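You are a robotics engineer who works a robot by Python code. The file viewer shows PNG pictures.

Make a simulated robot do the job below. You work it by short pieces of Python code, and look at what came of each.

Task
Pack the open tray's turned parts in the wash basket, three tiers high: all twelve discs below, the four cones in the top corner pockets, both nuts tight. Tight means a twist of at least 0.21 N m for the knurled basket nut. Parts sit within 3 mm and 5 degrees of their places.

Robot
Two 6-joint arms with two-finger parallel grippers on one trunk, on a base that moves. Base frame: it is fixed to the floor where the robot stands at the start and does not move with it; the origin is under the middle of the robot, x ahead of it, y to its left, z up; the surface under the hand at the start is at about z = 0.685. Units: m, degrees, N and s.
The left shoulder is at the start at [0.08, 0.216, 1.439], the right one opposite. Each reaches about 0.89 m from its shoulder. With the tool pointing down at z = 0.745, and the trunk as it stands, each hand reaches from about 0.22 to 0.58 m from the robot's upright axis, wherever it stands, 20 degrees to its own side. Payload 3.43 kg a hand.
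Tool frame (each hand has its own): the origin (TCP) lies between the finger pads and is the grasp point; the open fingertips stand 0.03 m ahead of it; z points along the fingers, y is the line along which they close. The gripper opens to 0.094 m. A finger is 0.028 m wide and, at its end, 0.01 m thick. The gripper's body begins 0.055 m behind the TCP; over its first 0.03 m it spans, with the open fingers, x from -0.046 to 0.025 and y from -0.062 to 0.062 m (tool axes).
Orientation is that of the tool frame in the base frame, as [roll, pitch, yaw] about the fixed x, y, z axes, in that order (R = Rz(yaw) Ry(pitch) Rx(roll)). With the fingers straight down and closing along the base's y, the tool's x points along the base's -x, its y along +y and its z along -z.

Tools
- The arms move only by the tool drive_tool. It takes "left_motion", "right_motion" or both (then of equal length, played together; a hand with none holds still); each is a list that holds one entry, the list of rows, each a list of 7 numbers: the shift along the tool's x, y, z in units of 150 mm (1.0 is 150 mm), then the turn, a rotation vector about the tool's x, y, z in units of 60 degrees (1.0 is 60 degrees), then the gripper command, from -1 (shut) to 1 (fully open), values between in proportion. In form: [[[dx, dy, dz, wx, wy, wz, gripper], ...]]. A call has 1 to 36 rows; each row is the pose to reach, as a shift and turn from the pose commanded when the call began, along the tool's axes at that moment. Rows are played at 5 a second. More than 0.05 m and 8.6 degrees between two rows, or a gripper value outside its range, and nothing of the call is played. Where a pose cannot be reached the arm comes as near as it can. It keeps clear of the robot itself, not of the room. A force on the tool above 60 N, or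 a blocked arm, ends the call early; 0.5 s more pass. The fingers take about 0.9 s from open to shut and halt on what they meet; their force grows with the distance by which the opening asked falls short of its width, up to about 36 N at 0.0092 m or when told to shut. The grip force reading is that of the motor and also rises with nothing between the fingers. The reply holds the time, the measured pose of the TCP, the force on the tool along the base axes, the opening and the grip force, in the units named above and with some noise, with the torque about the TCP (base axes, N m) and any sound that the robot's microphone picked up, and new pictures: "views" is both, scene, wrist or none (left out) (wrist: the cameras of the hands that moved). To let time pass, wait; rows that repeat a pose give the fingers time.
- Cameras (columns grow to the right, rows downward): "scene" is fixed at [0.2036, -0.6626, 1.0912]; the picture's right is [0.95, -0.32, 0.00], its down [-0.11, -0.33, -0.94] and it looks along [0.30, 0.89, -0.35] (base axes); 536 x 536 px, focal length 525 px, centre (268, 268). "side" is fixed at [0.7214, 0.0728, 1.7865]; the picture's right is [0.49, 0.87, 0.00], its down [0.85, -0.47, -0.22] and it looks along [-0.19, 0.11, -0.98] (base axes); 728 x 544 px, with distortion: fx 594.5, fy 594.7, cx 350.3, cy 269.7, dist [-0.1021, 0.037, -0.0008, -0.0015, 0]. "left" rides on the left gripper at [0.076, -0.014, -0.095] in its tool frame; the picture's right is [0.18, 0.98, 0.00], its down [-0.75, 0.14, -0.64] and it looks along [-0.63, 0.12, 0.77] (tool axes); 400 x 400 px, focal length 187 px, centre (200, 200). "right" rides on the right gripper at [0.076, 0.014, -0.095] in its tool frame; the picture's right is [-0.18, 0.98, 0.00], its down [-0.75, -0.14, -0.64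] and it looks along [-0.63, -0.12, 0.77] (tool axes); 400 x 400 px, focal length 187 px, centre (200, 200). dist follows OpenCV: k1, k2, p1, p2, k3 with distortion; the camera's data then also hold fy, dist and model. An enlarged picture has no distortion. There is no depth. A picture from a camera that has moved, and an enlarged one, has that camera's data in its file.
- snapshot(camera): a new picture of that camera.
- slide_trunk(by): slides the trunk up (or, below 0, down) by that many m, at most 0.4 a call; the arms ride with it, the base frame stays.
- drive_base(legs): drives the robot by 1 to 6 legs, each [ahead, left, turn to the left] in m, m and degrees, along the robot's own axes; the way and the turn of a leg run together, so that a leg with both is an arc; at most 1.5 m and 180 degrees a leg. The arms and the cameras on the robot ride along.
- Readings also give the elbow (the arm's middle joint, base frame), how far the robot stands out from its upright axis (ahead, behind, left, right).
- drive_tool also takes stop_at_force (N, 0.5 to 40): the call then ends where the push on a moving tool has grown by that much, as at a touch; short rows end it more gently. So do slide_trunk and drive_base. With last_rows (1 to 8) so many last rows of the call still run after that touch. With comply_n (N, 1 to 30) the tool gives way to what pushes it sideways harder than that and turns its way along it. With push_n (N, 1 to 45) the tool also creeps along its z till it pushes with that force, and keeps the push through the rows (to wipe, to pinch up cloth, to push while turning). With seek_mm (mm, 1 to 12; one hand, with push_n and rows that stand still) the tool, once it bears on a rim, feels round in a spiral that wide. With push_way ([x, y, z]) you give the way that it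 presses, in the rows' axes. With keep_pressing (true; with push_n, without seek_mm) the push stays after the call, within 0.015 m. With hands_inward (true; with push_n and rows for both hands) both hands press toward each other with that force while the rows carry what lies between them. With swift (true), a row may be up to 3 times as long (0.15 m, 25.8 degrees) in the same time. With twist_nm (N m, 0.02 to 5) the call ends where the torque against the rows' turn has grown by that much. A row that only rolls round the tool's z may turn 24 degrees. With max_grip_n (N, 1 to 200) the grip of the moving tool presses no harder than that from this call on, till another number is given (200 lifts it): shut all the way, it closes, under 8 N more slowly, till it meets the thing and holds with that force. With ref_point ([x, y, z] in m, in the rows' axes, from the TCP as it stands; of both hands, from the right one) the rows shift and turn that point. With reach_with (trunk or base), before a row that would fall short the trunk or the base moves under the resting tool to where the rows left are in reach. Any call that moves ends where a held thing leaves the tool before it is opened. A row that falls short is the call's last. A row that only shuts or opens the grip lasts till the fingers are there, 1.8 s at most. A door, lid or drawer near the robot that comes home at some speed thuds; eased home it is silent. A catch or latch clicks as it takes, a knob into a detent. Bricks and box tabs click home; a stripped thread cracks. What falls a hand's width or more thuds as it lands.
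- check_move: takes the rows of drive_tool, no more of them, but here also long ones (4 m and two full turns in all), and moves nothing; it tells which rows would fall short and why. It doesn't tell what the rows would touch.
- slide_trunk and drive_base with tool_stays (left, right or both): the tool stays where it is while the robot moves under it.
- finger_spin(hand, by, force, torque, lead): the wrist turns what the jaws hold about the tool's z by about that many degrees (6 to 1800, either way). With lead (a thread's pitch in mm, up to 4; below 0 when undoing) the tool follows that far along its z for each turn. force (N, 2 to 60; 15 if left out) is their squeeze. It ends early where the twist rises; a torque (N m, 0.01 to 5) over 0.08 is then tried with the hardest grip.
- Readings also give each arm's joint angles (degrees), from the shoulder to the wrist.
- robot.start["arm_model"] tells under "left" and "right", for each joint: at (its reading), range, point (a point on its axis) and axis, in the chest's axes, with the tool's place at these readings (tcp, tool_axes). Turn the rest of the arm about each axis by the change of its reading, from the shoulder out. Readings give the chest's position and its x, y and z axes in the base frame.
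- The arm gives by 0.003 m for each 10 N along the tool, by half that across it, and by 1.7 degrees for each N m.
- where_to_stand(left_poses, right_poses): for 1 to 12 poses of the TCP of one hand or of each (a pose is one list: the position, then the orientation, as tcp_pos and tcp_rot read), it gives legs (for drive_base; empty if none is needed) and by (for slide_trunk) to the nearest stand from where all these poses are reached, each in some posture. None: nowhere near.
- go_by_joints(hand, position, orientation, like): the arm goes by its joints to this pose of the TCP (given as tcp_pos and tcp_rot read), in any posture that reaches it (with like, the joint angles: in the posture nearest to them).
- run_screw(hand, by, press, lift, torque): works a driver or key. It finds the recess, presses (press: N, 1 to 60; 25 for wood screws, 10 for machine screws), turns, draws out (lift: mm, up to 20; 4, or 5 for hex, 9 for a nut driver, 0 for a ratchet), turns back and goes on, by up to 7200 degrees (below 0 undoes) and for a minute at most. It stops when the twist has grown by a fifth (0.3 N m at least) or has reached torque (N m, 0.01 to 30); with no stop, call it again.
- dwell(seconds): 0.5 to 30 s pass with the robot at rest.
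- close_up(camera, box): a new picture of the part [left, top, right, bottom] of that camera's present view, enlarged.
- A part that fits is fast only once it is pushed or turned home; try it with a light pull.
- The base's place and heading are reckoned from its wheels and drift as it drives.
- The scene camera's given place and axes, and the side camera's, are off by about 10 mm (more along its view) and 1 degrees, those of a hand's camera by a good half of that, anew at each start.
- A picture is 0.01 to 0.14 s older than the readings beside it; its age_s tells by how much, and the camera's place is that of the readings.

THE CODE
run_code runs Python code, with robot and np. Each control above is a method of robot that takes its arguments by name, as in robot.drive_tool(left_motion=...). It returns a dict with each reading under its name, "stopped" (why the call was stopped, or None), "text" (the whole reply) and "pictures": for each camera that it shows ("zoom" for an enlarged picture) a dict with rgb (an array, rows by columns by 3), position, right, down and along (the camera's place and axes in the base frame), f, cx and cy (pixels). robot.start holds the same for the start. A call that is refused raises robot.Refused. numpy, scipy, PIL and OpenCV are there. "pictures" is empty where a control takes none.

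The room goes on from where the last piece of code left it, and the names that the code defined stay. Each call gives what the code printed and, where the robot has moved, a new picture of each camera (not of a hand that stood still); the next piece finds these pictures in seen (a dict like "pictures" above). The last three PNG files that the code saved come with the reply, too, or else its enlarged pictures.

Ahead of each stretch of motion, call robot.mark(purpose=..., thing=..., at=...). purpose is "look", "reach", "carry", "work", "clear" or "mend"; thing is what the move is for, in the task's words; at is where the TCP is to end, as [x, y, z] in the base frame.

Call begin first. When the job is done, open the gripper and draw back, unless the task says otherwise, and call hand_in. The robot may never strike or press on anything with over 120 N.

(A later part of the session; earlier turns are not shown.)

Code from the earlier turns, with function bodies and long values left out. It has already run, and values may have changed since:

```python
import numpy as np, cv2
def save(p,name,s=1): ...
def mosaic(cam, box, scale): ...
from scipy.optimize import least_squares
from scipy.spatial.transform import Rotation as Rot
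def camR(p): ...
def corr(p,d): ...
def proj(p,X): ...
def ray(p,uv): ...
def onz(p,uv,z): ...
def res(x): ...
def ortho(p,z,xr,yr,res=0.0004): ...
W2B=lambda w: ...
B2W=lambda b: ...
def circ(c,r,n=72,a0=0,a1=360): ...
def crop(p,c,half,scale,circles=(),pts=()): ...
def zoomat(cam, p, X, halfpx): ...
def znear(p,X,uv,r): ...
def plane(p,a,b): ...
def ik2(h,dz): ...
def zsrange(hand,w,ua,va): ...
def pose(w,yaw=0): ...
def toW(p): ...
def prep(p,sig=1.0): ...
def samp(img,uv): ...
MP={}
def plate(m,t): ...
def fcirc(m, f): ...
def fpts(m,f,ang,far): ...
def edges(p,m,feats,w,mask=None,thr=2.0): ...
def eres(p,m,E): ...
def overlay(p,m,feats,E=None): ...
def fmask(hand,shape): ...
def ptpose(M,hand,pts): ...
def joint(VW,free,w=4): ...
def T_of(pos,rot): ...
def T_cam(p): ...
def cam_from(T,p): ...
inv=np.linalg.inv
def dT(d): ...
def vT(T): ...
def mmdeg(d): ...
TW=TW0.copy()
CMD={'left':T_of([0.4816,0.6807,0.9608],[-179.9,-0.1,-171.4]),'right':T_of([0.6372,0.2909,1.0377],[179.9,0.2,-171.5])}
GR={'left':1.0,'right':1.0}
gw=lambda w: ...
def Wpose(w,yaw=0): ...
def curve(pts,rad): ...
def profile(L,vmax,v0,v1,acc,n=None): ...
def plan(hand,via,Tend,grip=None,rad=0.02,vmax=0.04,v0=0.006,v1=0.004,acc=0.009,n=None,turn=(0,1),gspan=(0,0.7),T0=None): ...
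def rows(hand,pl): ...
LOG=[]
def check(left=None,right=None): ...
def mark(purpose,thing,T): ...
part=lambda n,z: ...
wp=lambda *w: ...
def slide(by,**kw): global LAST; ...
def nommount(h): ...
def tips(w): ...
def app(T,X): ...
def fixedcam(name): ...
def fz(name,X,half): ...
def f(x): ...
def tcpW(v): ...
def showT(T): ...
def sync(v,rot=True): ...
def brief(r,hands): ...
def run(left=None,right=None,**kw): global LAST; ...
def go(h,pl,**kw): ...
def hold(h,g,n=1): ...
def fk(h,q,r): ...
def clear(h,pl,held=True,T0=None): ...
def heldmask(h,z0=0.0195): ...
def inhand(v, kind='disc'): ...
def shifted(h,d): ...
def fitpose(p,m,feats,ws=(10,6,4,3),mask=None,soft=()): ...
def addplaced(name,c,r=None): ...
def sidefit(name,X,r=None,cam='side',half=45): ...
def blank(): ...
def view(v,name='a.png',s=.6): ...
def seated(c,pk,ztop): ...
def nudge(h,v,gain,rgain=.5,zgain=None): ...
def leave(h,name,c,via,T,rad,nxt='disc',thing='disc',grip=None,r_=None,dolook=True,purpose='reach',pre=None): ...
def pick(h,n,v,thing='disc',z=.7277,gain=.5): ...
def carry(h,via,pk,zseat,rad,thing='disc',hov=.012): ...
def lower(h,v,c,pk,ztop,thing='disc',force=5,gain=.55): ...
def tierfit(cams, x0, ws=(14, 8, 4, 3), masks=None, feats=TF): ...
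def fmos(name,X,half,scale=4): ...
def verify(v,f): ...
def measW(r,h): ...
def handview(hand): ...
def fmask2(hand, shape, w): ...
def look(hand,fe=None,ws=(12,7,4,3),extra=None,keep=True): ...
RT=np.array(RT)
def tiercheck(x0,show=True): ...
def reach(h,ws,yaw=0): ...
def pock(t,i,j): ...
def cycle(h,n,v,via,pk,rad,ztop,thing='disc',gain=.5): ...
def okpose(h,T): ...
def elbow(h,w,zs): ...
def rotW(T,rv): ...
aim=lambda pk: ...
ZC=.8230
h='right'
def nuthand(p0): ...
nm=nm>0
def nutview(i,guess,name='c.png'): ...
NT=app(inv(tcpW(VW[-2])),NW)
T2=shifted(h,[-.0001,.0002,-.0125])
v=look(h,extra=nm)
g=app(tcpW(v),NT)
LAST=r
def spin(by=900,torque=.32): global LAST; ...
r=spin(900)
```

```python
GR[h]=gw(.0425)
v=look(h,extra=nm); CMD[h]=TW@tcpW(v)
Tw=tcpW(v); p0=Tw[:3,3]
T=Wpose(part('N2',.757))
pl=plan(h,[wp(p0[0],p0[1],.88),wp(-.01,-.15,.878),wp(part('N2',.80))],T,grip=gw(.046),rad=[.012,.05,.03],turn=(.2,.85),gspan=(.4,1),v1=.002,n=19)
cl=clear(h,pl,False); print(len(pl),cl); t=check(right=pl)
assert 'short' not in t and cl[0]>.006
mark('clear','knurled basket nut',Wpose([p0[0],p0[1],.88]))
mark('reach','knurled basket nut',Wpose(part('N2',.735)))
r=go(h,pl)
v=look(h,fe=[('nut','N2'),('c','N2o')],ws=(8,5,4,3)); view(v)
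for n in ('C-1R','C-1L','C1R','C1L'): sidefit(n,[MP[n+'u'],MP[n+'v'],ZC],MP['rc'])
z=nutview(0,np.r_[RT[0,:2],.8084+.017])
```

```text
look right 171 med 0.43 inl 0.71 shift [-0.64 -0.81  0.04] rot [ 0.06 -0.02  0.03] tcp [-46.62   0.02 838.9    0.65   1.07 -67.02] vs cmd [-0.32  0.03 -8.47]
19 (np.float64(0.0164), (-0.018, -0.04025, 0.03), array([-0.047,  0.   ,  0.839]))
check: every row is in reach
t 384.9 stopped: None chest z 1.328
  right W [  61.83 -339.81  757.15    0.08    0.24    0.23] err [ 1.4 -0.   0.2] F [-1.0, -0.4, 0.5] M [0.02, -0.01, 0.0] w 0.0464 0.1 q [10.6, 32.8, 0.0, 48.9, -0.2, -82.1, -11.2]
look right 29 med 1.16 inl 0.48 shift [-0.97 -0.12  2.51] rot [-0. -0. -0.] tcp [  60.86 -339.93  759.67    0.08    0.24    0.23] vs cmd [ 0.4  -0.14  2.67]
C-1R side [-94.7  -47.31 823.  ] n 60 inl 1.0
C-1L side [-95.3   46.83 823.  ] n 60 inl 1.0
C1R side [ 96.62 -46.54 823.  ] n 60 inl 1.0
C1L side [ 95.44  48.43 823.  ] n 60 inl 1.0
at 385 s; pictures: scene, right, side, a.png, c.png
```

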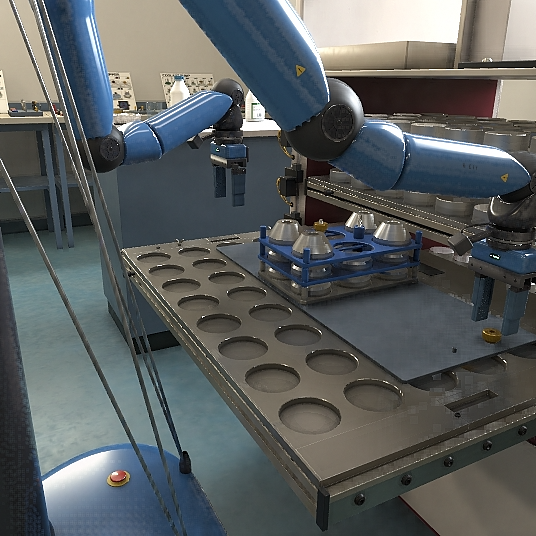

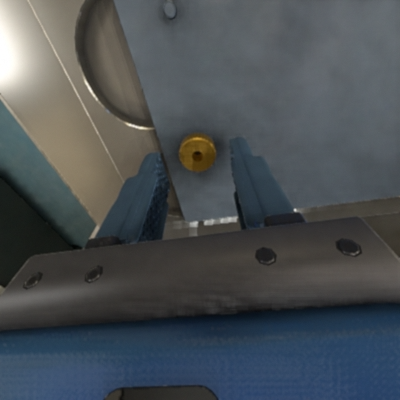

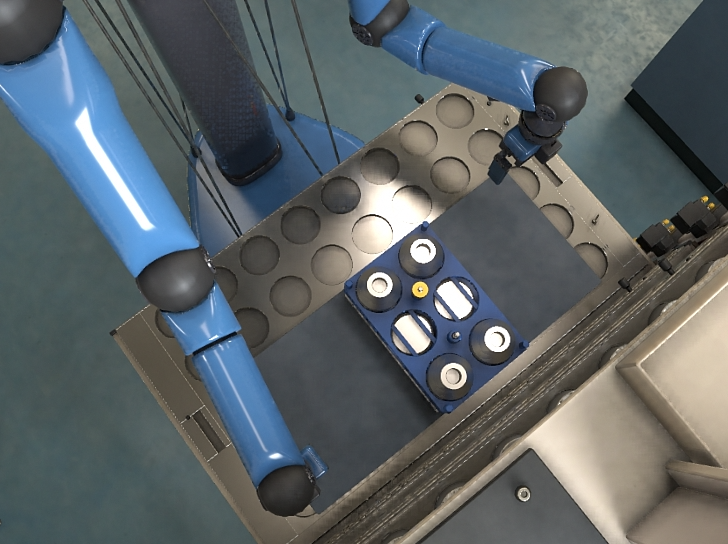

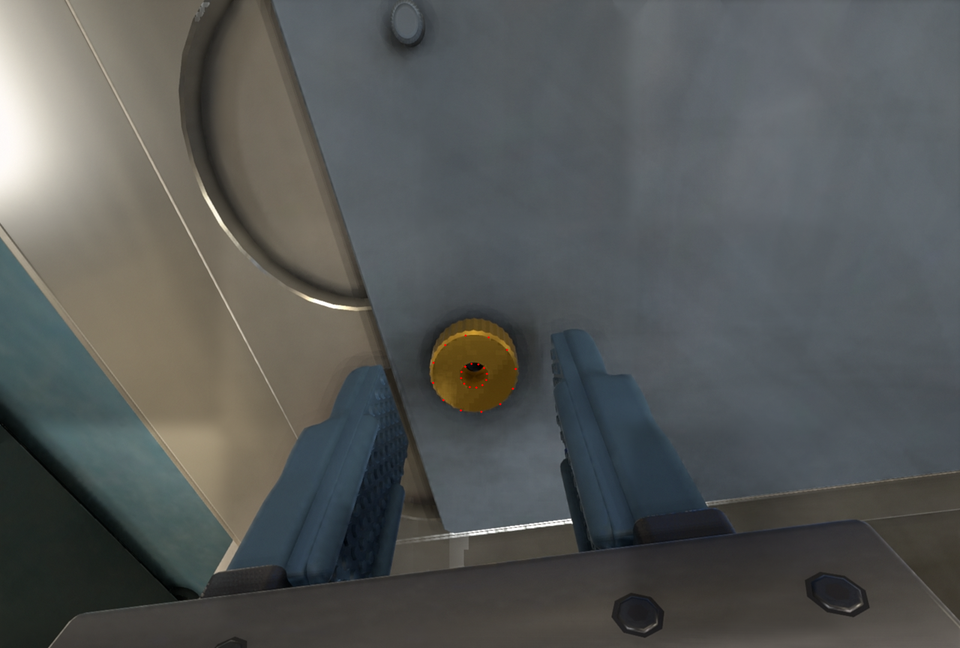

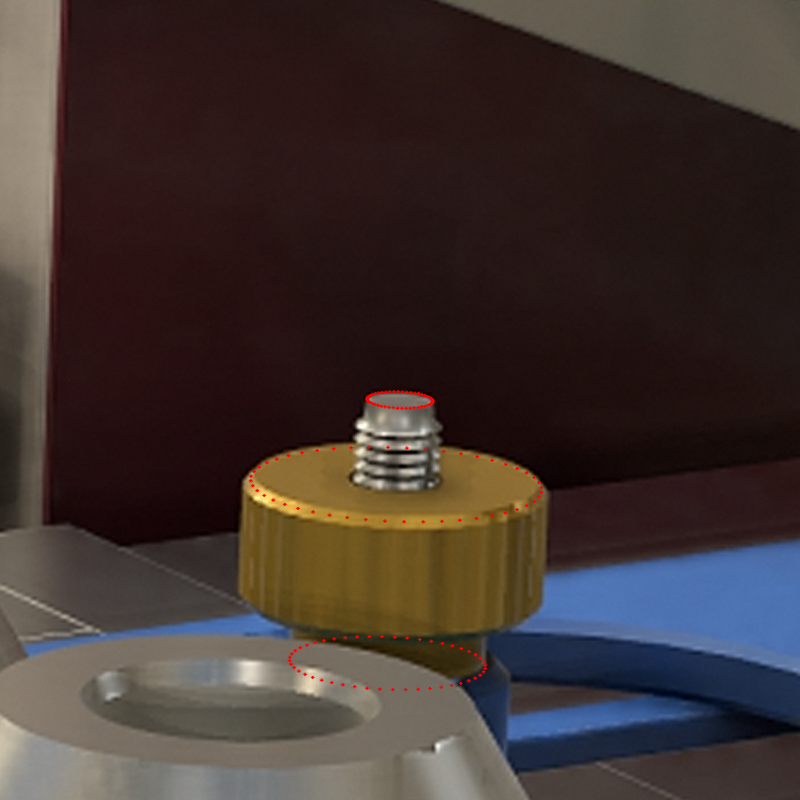

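```python
Tw=inv(TW)@CMD[h]; Tw[:3,3]+=[.0011,0,.0001]; Tw[:3,:3]=Rot.from_rotvec(np.radians([.04,.15,.15])).as_matrix()@Tw[:3,:3]; CMD[h]=TW@Tw
T=Wpose(part('N2',.735))
r=go(h,plan(h,[],T,vmax=.008,v0=.005,v1=.002,acc=.003)+[(T,-1)])
assert not r['stopped'] and .024<r['right_width']<.03
T=Wpose([RT[1,0],RT[1,1],.872],90)
pl=plan(h,[wp(part('N2',.78)),wp(.05,-.17,.884),wp(RT[1,0],RT[1,1],.884)],T,rad=[.03,.06,.008],turn=(.15,.8),v0=.005,v1=.0015,acc=.005,n=20); t=check(right=pl)
assert 'short' not in t
mark('carry','knurled basket nut',Wpose([RT[1,0],RT[1,1],.847],90))
r=go(h,pl)
v=look(h,extra=nm); g=app(tcpW(v),[0,0,.0165])
z=fz('scene',RT[1],25)
save(np.hstack([crop(z,g,100,4,pts=[g]),crop(v['p'],g,100,4,pts=[g])]),'c.png'); print('guess - rod',((g-RT[1])*1000).round(2))
```

```text
t 387.0 stopped: None chest z 1.328
  right W [  61.22 -340.39  736.86   -0.11   -0.03    0.13] err [ 0.8 -0.6  1.9] F [-0.2, -0.7, 0.8] M [0.03, 0.04, -0.01] w 0.0271 36.1 q [10.5, 34.3, 0.0, 42.3, -0.3, -76.6, -11.0]
check: every row is in reach
t 391.3 stopped: None chest z 1.328
  right W [ 48.75   1.67 870.77  -0.2    0.28  90.  ] err [ 0.6  1.5 -1.2] F [0.2, 0.0, -0.1] M [0.01, -0.01, -0.04] w 0.0271 36.1 q [-25.5, 36.5, 0.0, 63.0, -0.3, -99.6, -65.0]
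look right 237 med 0.34 inl 0.74 shift [-1.11  0.75  1.29] rot [-0.08 -0.11  0.05] tcp [ 47.75   2.31 872.    -0.35   0.26  90.04] vs cmd [-0.44  2.09 -0.  ]
guess - rod [-0.42  1.98 22.21]
at 391 s; pictures: scene, right, side, c.png
```

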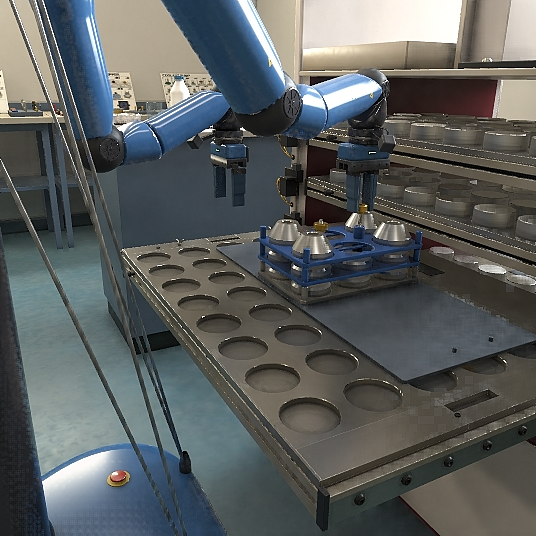

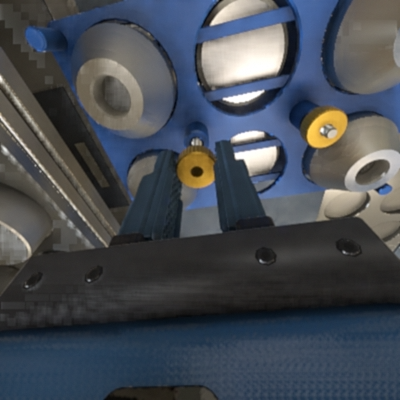

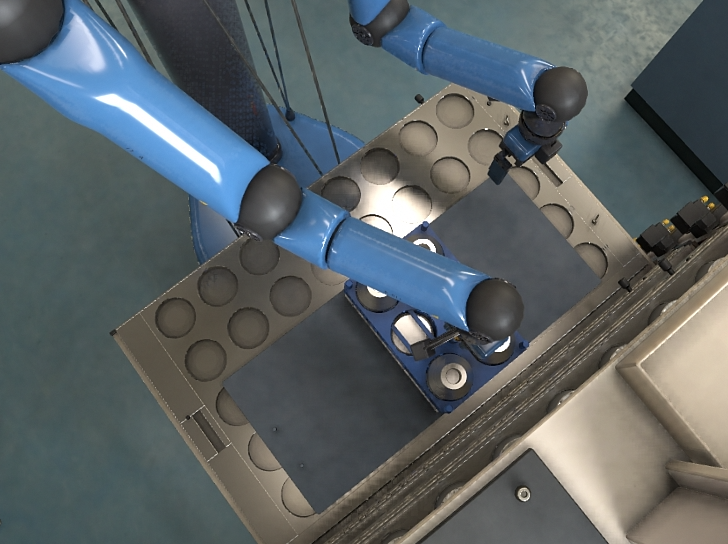

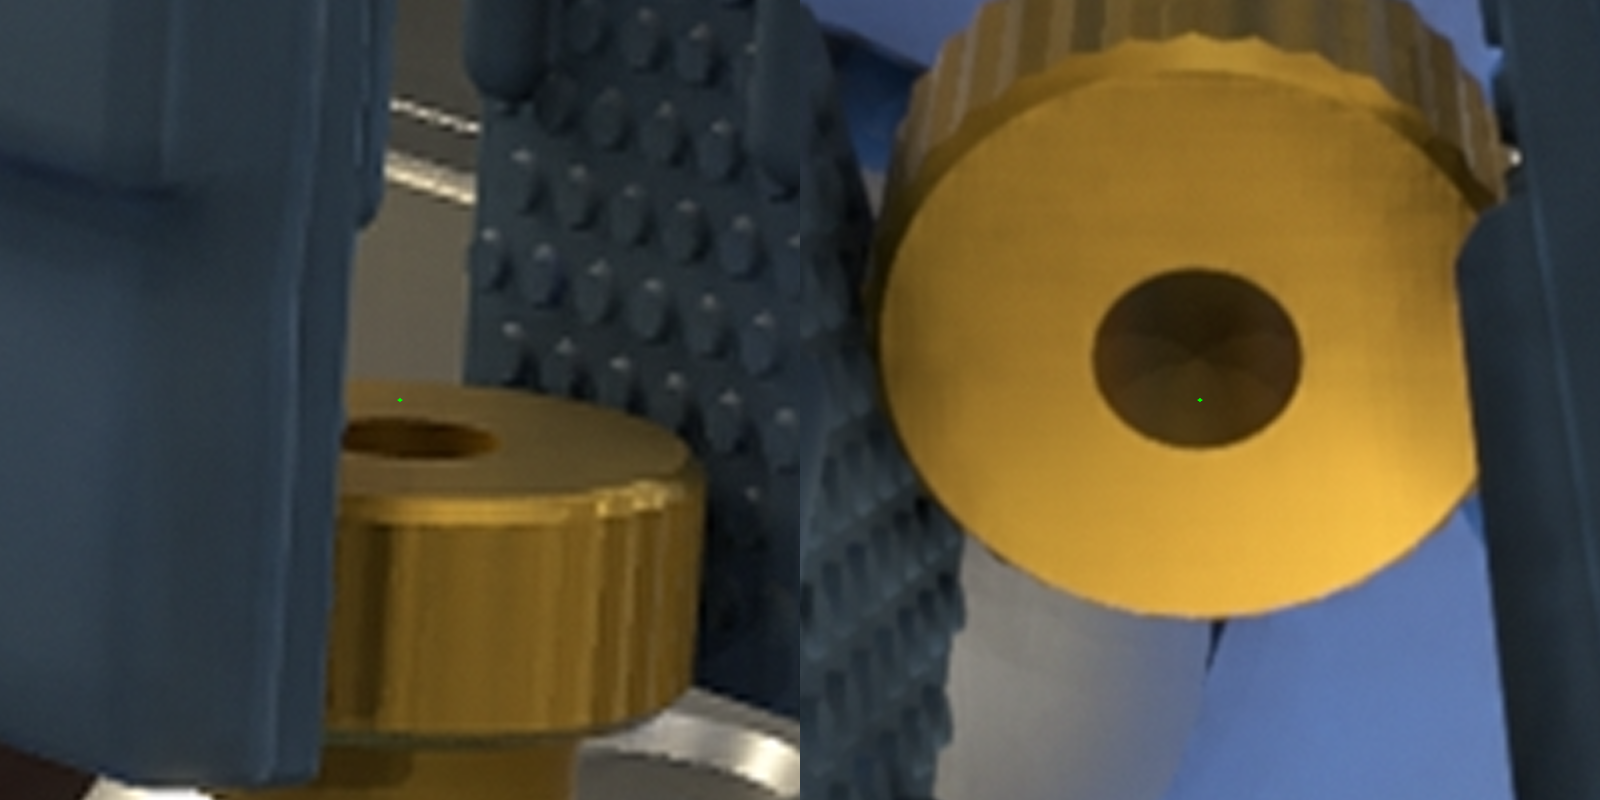

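```python
uvs=proj(z,g)+(np.array([414,438])-400)/4; uvh=proj(v['p'],g)+(np.array([1197-800,358])-400)/4
s=least_squares(lambda Y:np.r_[proj(z,Y)-uvs,proj(v['p'],Y)-uvh],g,x_scale=1e-3); NW=s.x; NT=app(inv(tcpW(v)),NW)
e=NW-RT[1]; print('nut top - rod',(e*1000).round(2),s.fun,'in tool',(NT*1000).round(2))
d=-.7*e; dz=-(NW[2]-.017-.8084-.0057)-.003
T1=rotW(shifted(h,[d[0],d[1],-.0005]),[.2,-.15,0]); T2=rotW(shifted(h,[d[0],d[1],dz]),[.2,-.15,0])
pl=[(T1,-1)]+plan(h,[],T2,vmax=.0028,v0=.0012,v1=.001,acc=.0002,T0=T1); print(len(pl),dz)
r=go(h,pl,stop_at_force=3)
v=look(h,extra=nm); g=app(tcpW(v),NT); print('nut top - rod',((g-RT[1])*1000).round(2),'gap to sleeve',round((g[2]-.017-.8084)*1000,2))
if r['stopped']:
    Tw=inv(TW)@T2; Tw[2,3]=tcpW(v)[2,3]; CMD[h]=TW@Tw
z=nutview(1,g)
```

```text
nut top - rod [-0.43  0.85 20.65] [-0.497  -0.1897 -0.3835 -0.2637] in tool [ 1.11  0.01 18.07]
16 -0.025839236365642594
t 394.8 stopped: stopped in row 15 (right hand): the force on the tool changed by as much as was asked; the commanded pose now lies on the row's line, as far along as the tool got chest z 1.328
  right W [ 49.82   2.13 849.13  -0.    -0.33  90.  ] err [1.3 2.5 3. ] F [0.3, -0.7, -2.1] M [0.02, -0.02, 0.03] w 0.0271 36.0 q [-25.3, 36.2, 0.0, 59.7, 0.0, -95.4, -65.1]
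  > stopped in row 15 (right hand): the force on the tool changed by as much as was asked; the commanded pose now lies on the row's line, as far along as the tool got
look right 196 med 0.39 inl 0.76 shift [-1.67 -0.68  0.26] rot [-0.09 -0.09  0.02] tcp [ 48.27   1.32 849.31  -0.14  -0.33  90.02] vs cmd [-1.55 -0.81  0.19]
nut top - rod [ 0.16  0.02 -2.05] gap to sleeve 5.84
at 395 s; pictures: scene, right, side, c.png
```

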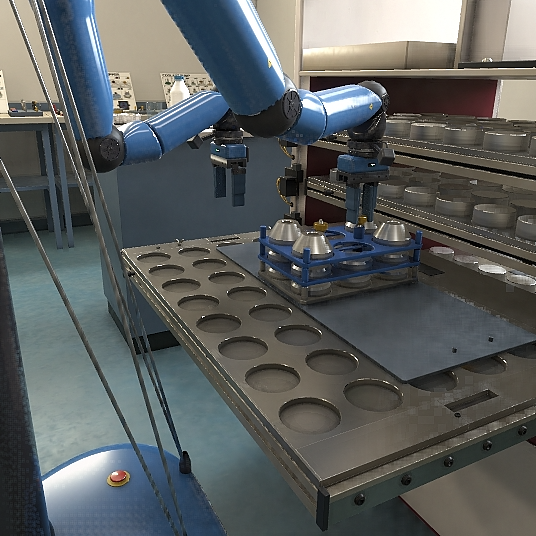

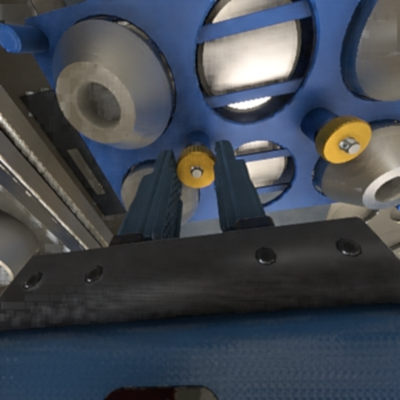

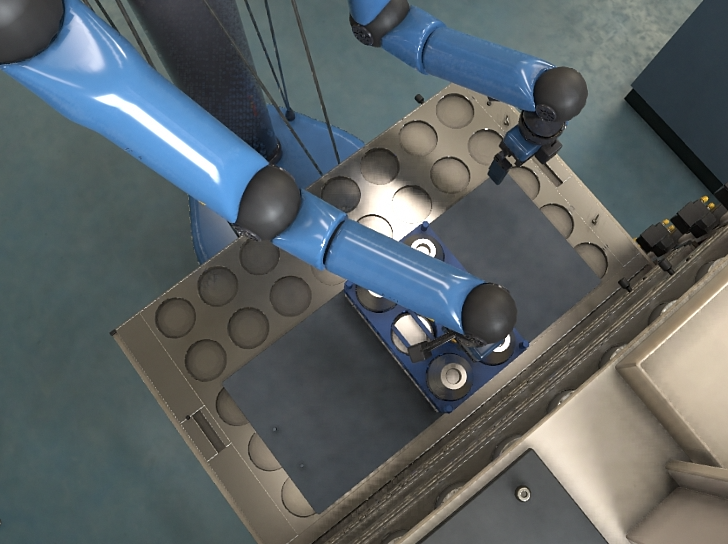

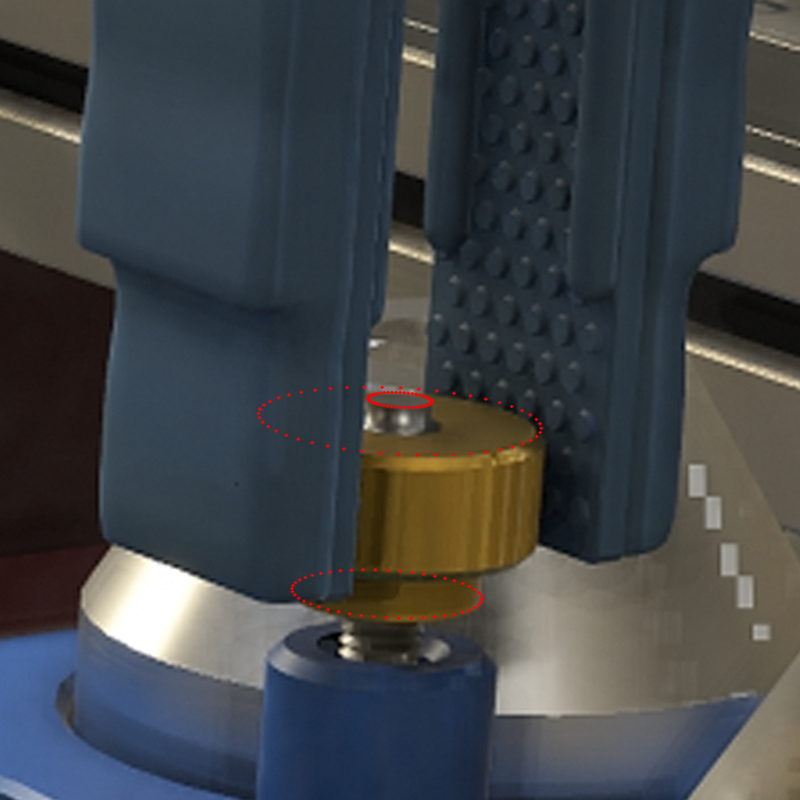

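```python
mark('work','knurled basket nut',Wpose([RT[1,0],RT[1,1],.843],90))
r=spin(1800)
z=nutview(1,np.r_[RT[1,:2],.8084+.017])
```

```text
time: 454.6
right_tcp_pos: [0.711, 0.275, 0.8456]
right_tcp_rot: [-180.0, 0.7, 68.3]
right_force: [-0.7, -0.4, 0.1]
right_mean force: [-0.23, 0.05, -0.43]
right_ft_torque: [-0.02, 0.03, 0.0]
right_width: 0.0427
right_grip_force: 0.1
right_joint angles: [-25.3, 36.8, 0.0, 57.8, -0.4, -95.3, 145.5]
right_elbow: [0.445, 0.0988, 1.0617]
fingers rolled: 1110.0
strokes: 7
[  48.6     0.82  847.05   -0.74   -0.42 -120.55]
at 455 s; pictures: scene, right, side, c.png
```

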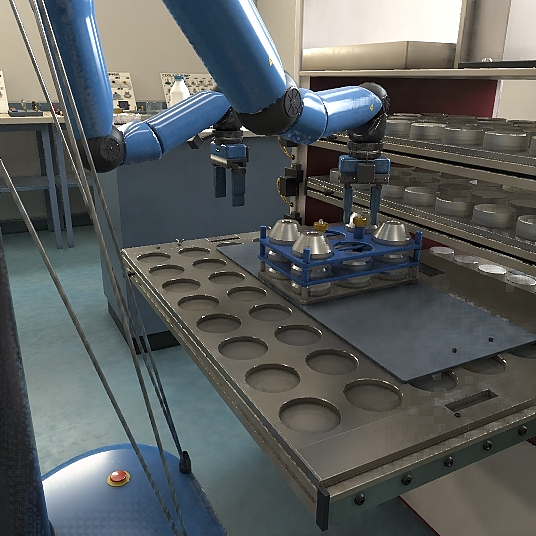

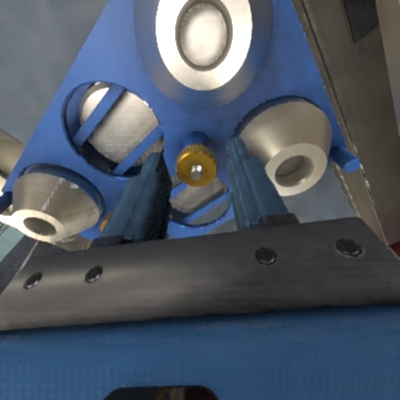

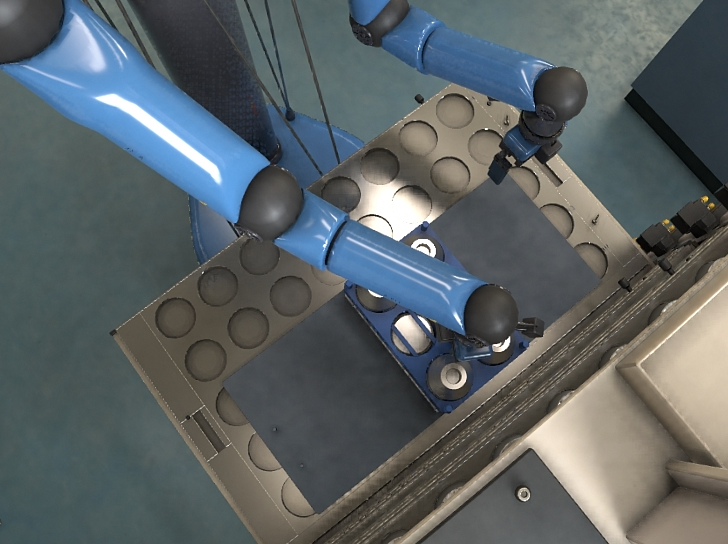

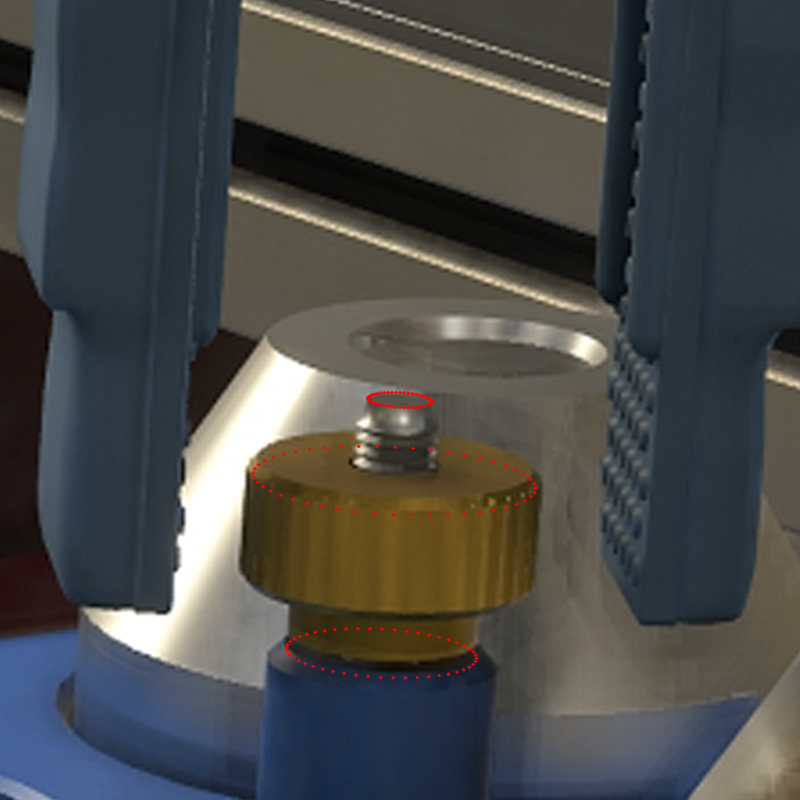

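```python
r=spin(900)
z=nutview(1,np.r_[RT[1,:2],.8084+.017])
```

```text
time: 530.8
right_tcp_pos: [0.7115, 0.2737, 0.8418]
right_tcp_rot: [-179.5, -0.1, 147.2]
right_force: [0.2, -0.8, -0.5]
right_mean force: [0.03, -0.21, 0.0]
right_ft_torque: [-0.01, 0.02, -0.03]
right_width: 0.0424
right_grip_force: 0.0
right_joint angles: [-25.2, 37.1, 0.0, 56.8, -0.1, -94.4, 66.5]
right_elbow: [0.4468, 0.0969, 1.0597]
fingers rolled: 801.0
strokes: 8
stopped: the twist at the wrist rose to the torque asked for
[ 48.89  -0.54 843.25  -0.44   0.28 -41.65]
at 531 s; pictures: scene, right, side, c.png
```

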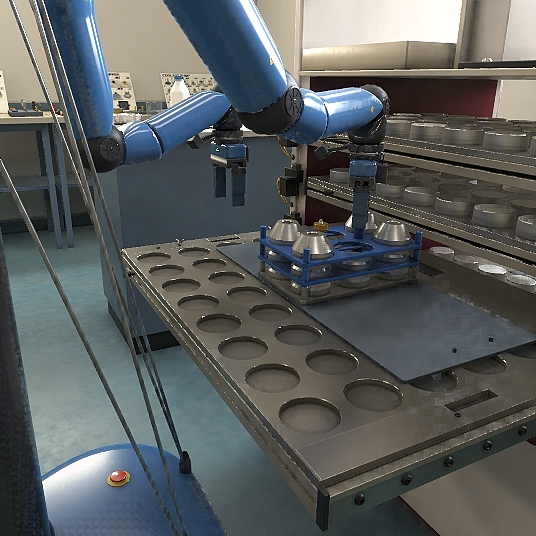

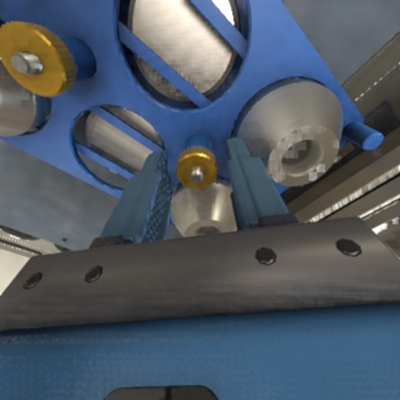

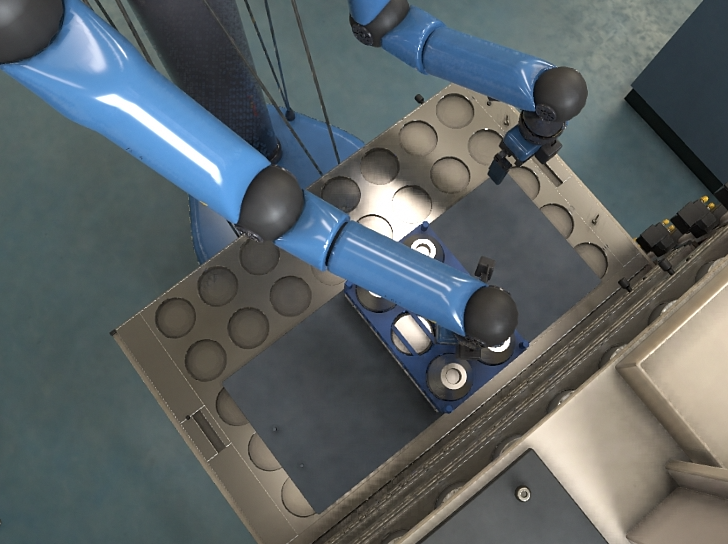

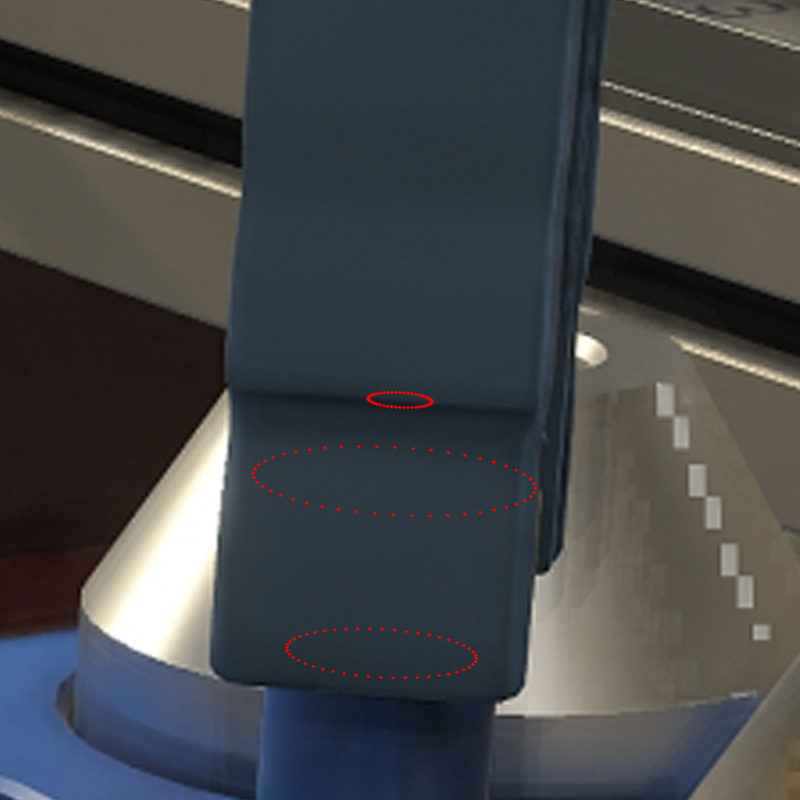

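```python
GR[h]=gw(.0425)
v=look(h,extra=nm); CMD[h]=TW@tcpW(v); p0=tcpW(v)[:3,3]
T=Wpose([-.02,-.33,.885])
pl=plan(h,[wp(p0[0],p0[1],.885)],T,grip=1.0,rad=[.014],turn=(.25,.9),gspan=(.4,1),v1=.004,n=14)
cl=clear(h,pl,False); print(len(pl),cl); t=check(right=pl)
assert 'short' not in t and cl[0]>.006
mark('clear','knurled basket nut',T)
r=go(h,pl)
for n in ('C-1R','C-1L','C1R','C1L'): sidefit(n,[MP[n+'u'],MP[n+'v'],ZC],MP['rc'])
x,Tt=tiercheck([.0011,0.0004,.0718,0,0,0],show=False)
save(fmos('side',[0,0,.78],(110,115))['rgb'],'a.png')
save(fmos('scene',[0,0,.765],(95,58),6)['rgb'],'b.png',1.3)
zs_=[fz('scene',RT[i],25) for i in (0,1)]
save(np.hstack([crop(zs_[i],RT[i]-[0,0,.012],150,2,circles=[(np.r_[RT[i,:2],.8254],.0133)]) for i in (0,1)]),'c.png')
```

```text
look right 133 med 0.35 inl 0.77 shift [-1.05 -0.66 -1.11] rot [-0.    0.03 -0.07] tcp [ 48.81  -0.38 841.95  -0.39   0.19 -41.71] vs cmd [ 0.32 -0.   -7.36]
14 (np.float64(0.0163), (-0.018, 0.02125, 0.03), array([ 0.048, -0.005,  0.875]))
check: every row is in reach
t 534.0 stopped: None chest z 1.328
  right W [ -19.11 -330.72  885.98   -0.11    0.25    0.18] err [ 0.9 -0.7  1. ] F [0.9, 0.1, 0.4] M [-0.02, 0.0, -0.04] w 0.0936 0.1 q [11.3, 18.5, 0.0, 95.4, -0.2, -114.0, -11.9]
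C-1R side [-94.69 -47.31 823.  ] n 60 inl 1.0
C-1L side [-95.28  46.84 823.  ] n 60 inl 1.0
C1R side [ 96.62 -46.55 823.  ] n 60 inl 1.0
C1L side [ 95.46  48.41 823.  ] n 60 inl 1.0
tier [ 1.11  0.38 71.74 -0.    0.01  0.17] n 475 inl 0.65 med 0.58
 hole bottom - rod tip [  0.41  -0.06 -61.08]
 hole bottom - rod tip [  0.42   0.3  -61.05]
at 534 s; pictures: scene, right, side, a.png, b.png, c.png
```

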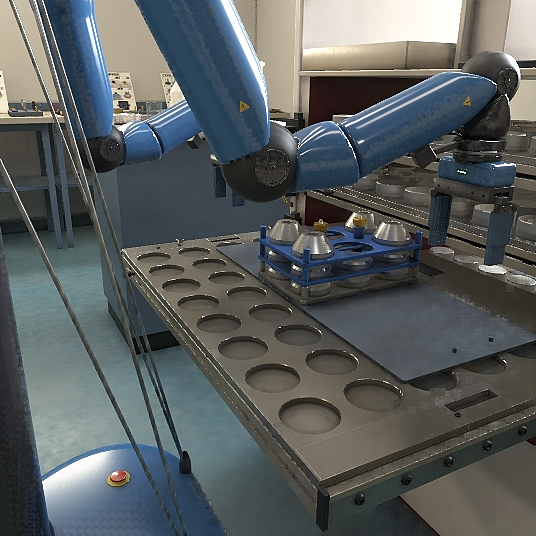

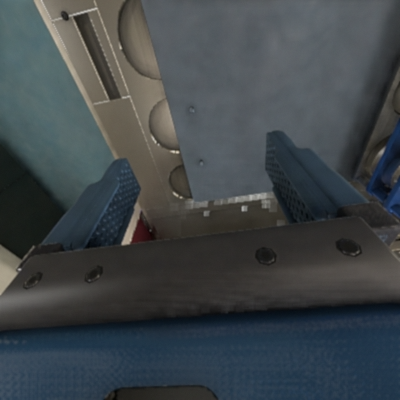

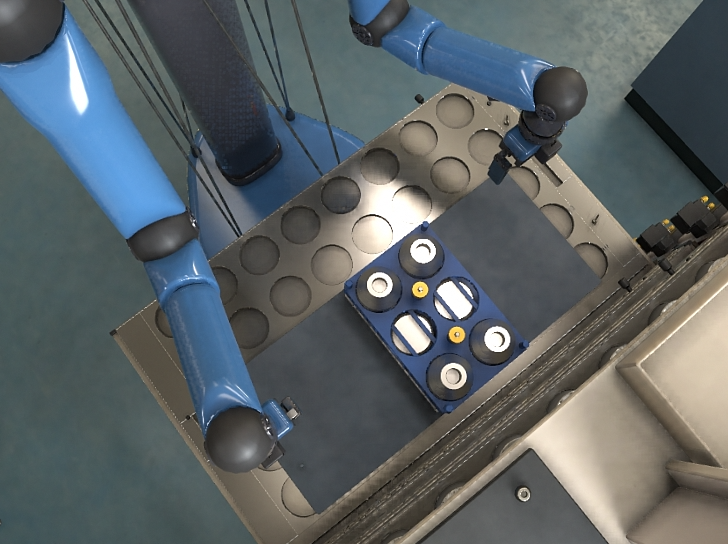

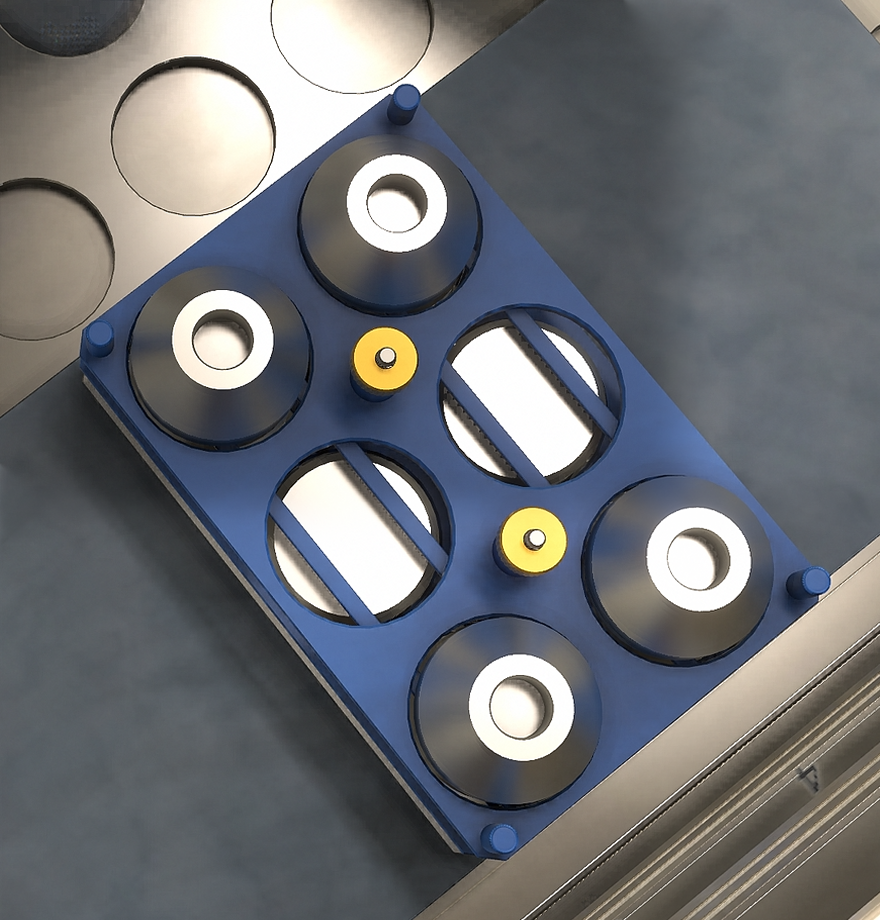

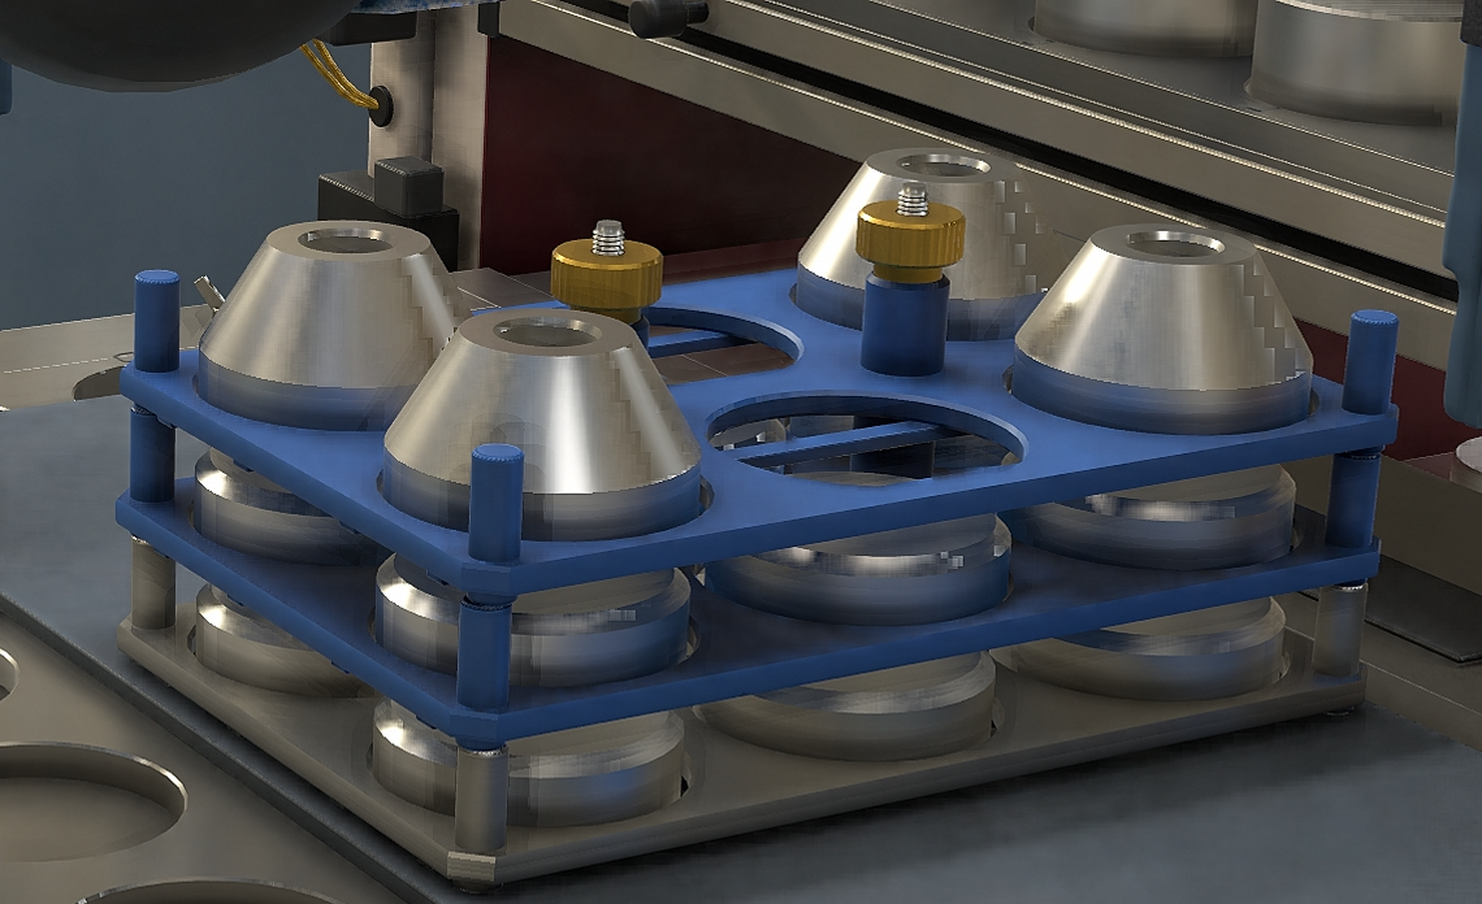

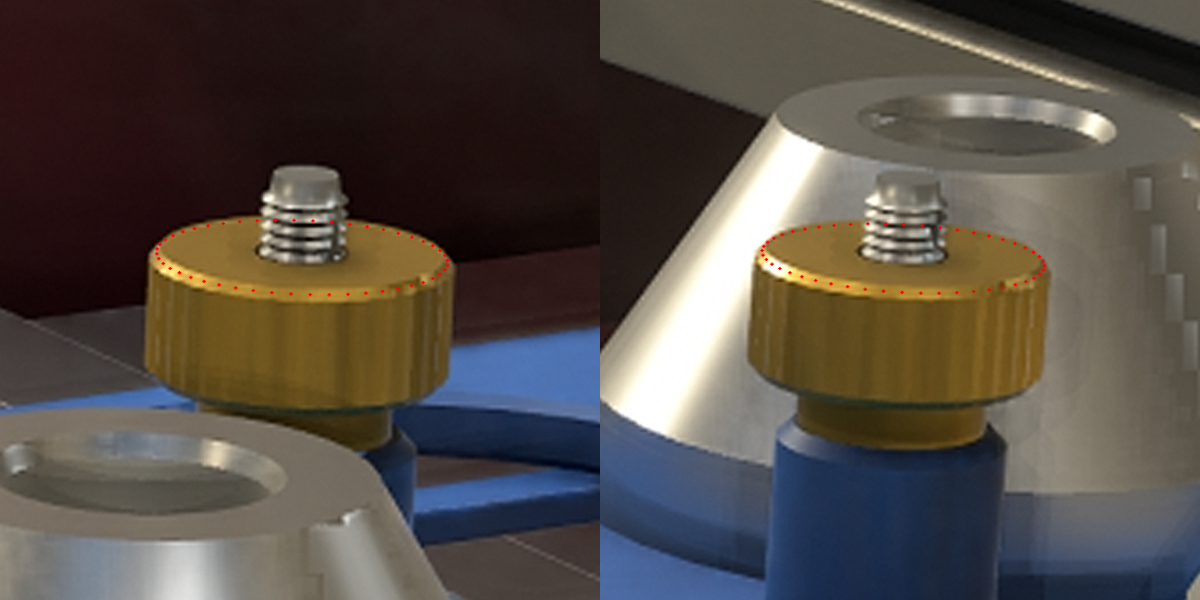

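Request:
hand_in()

```text
Handed in.
```

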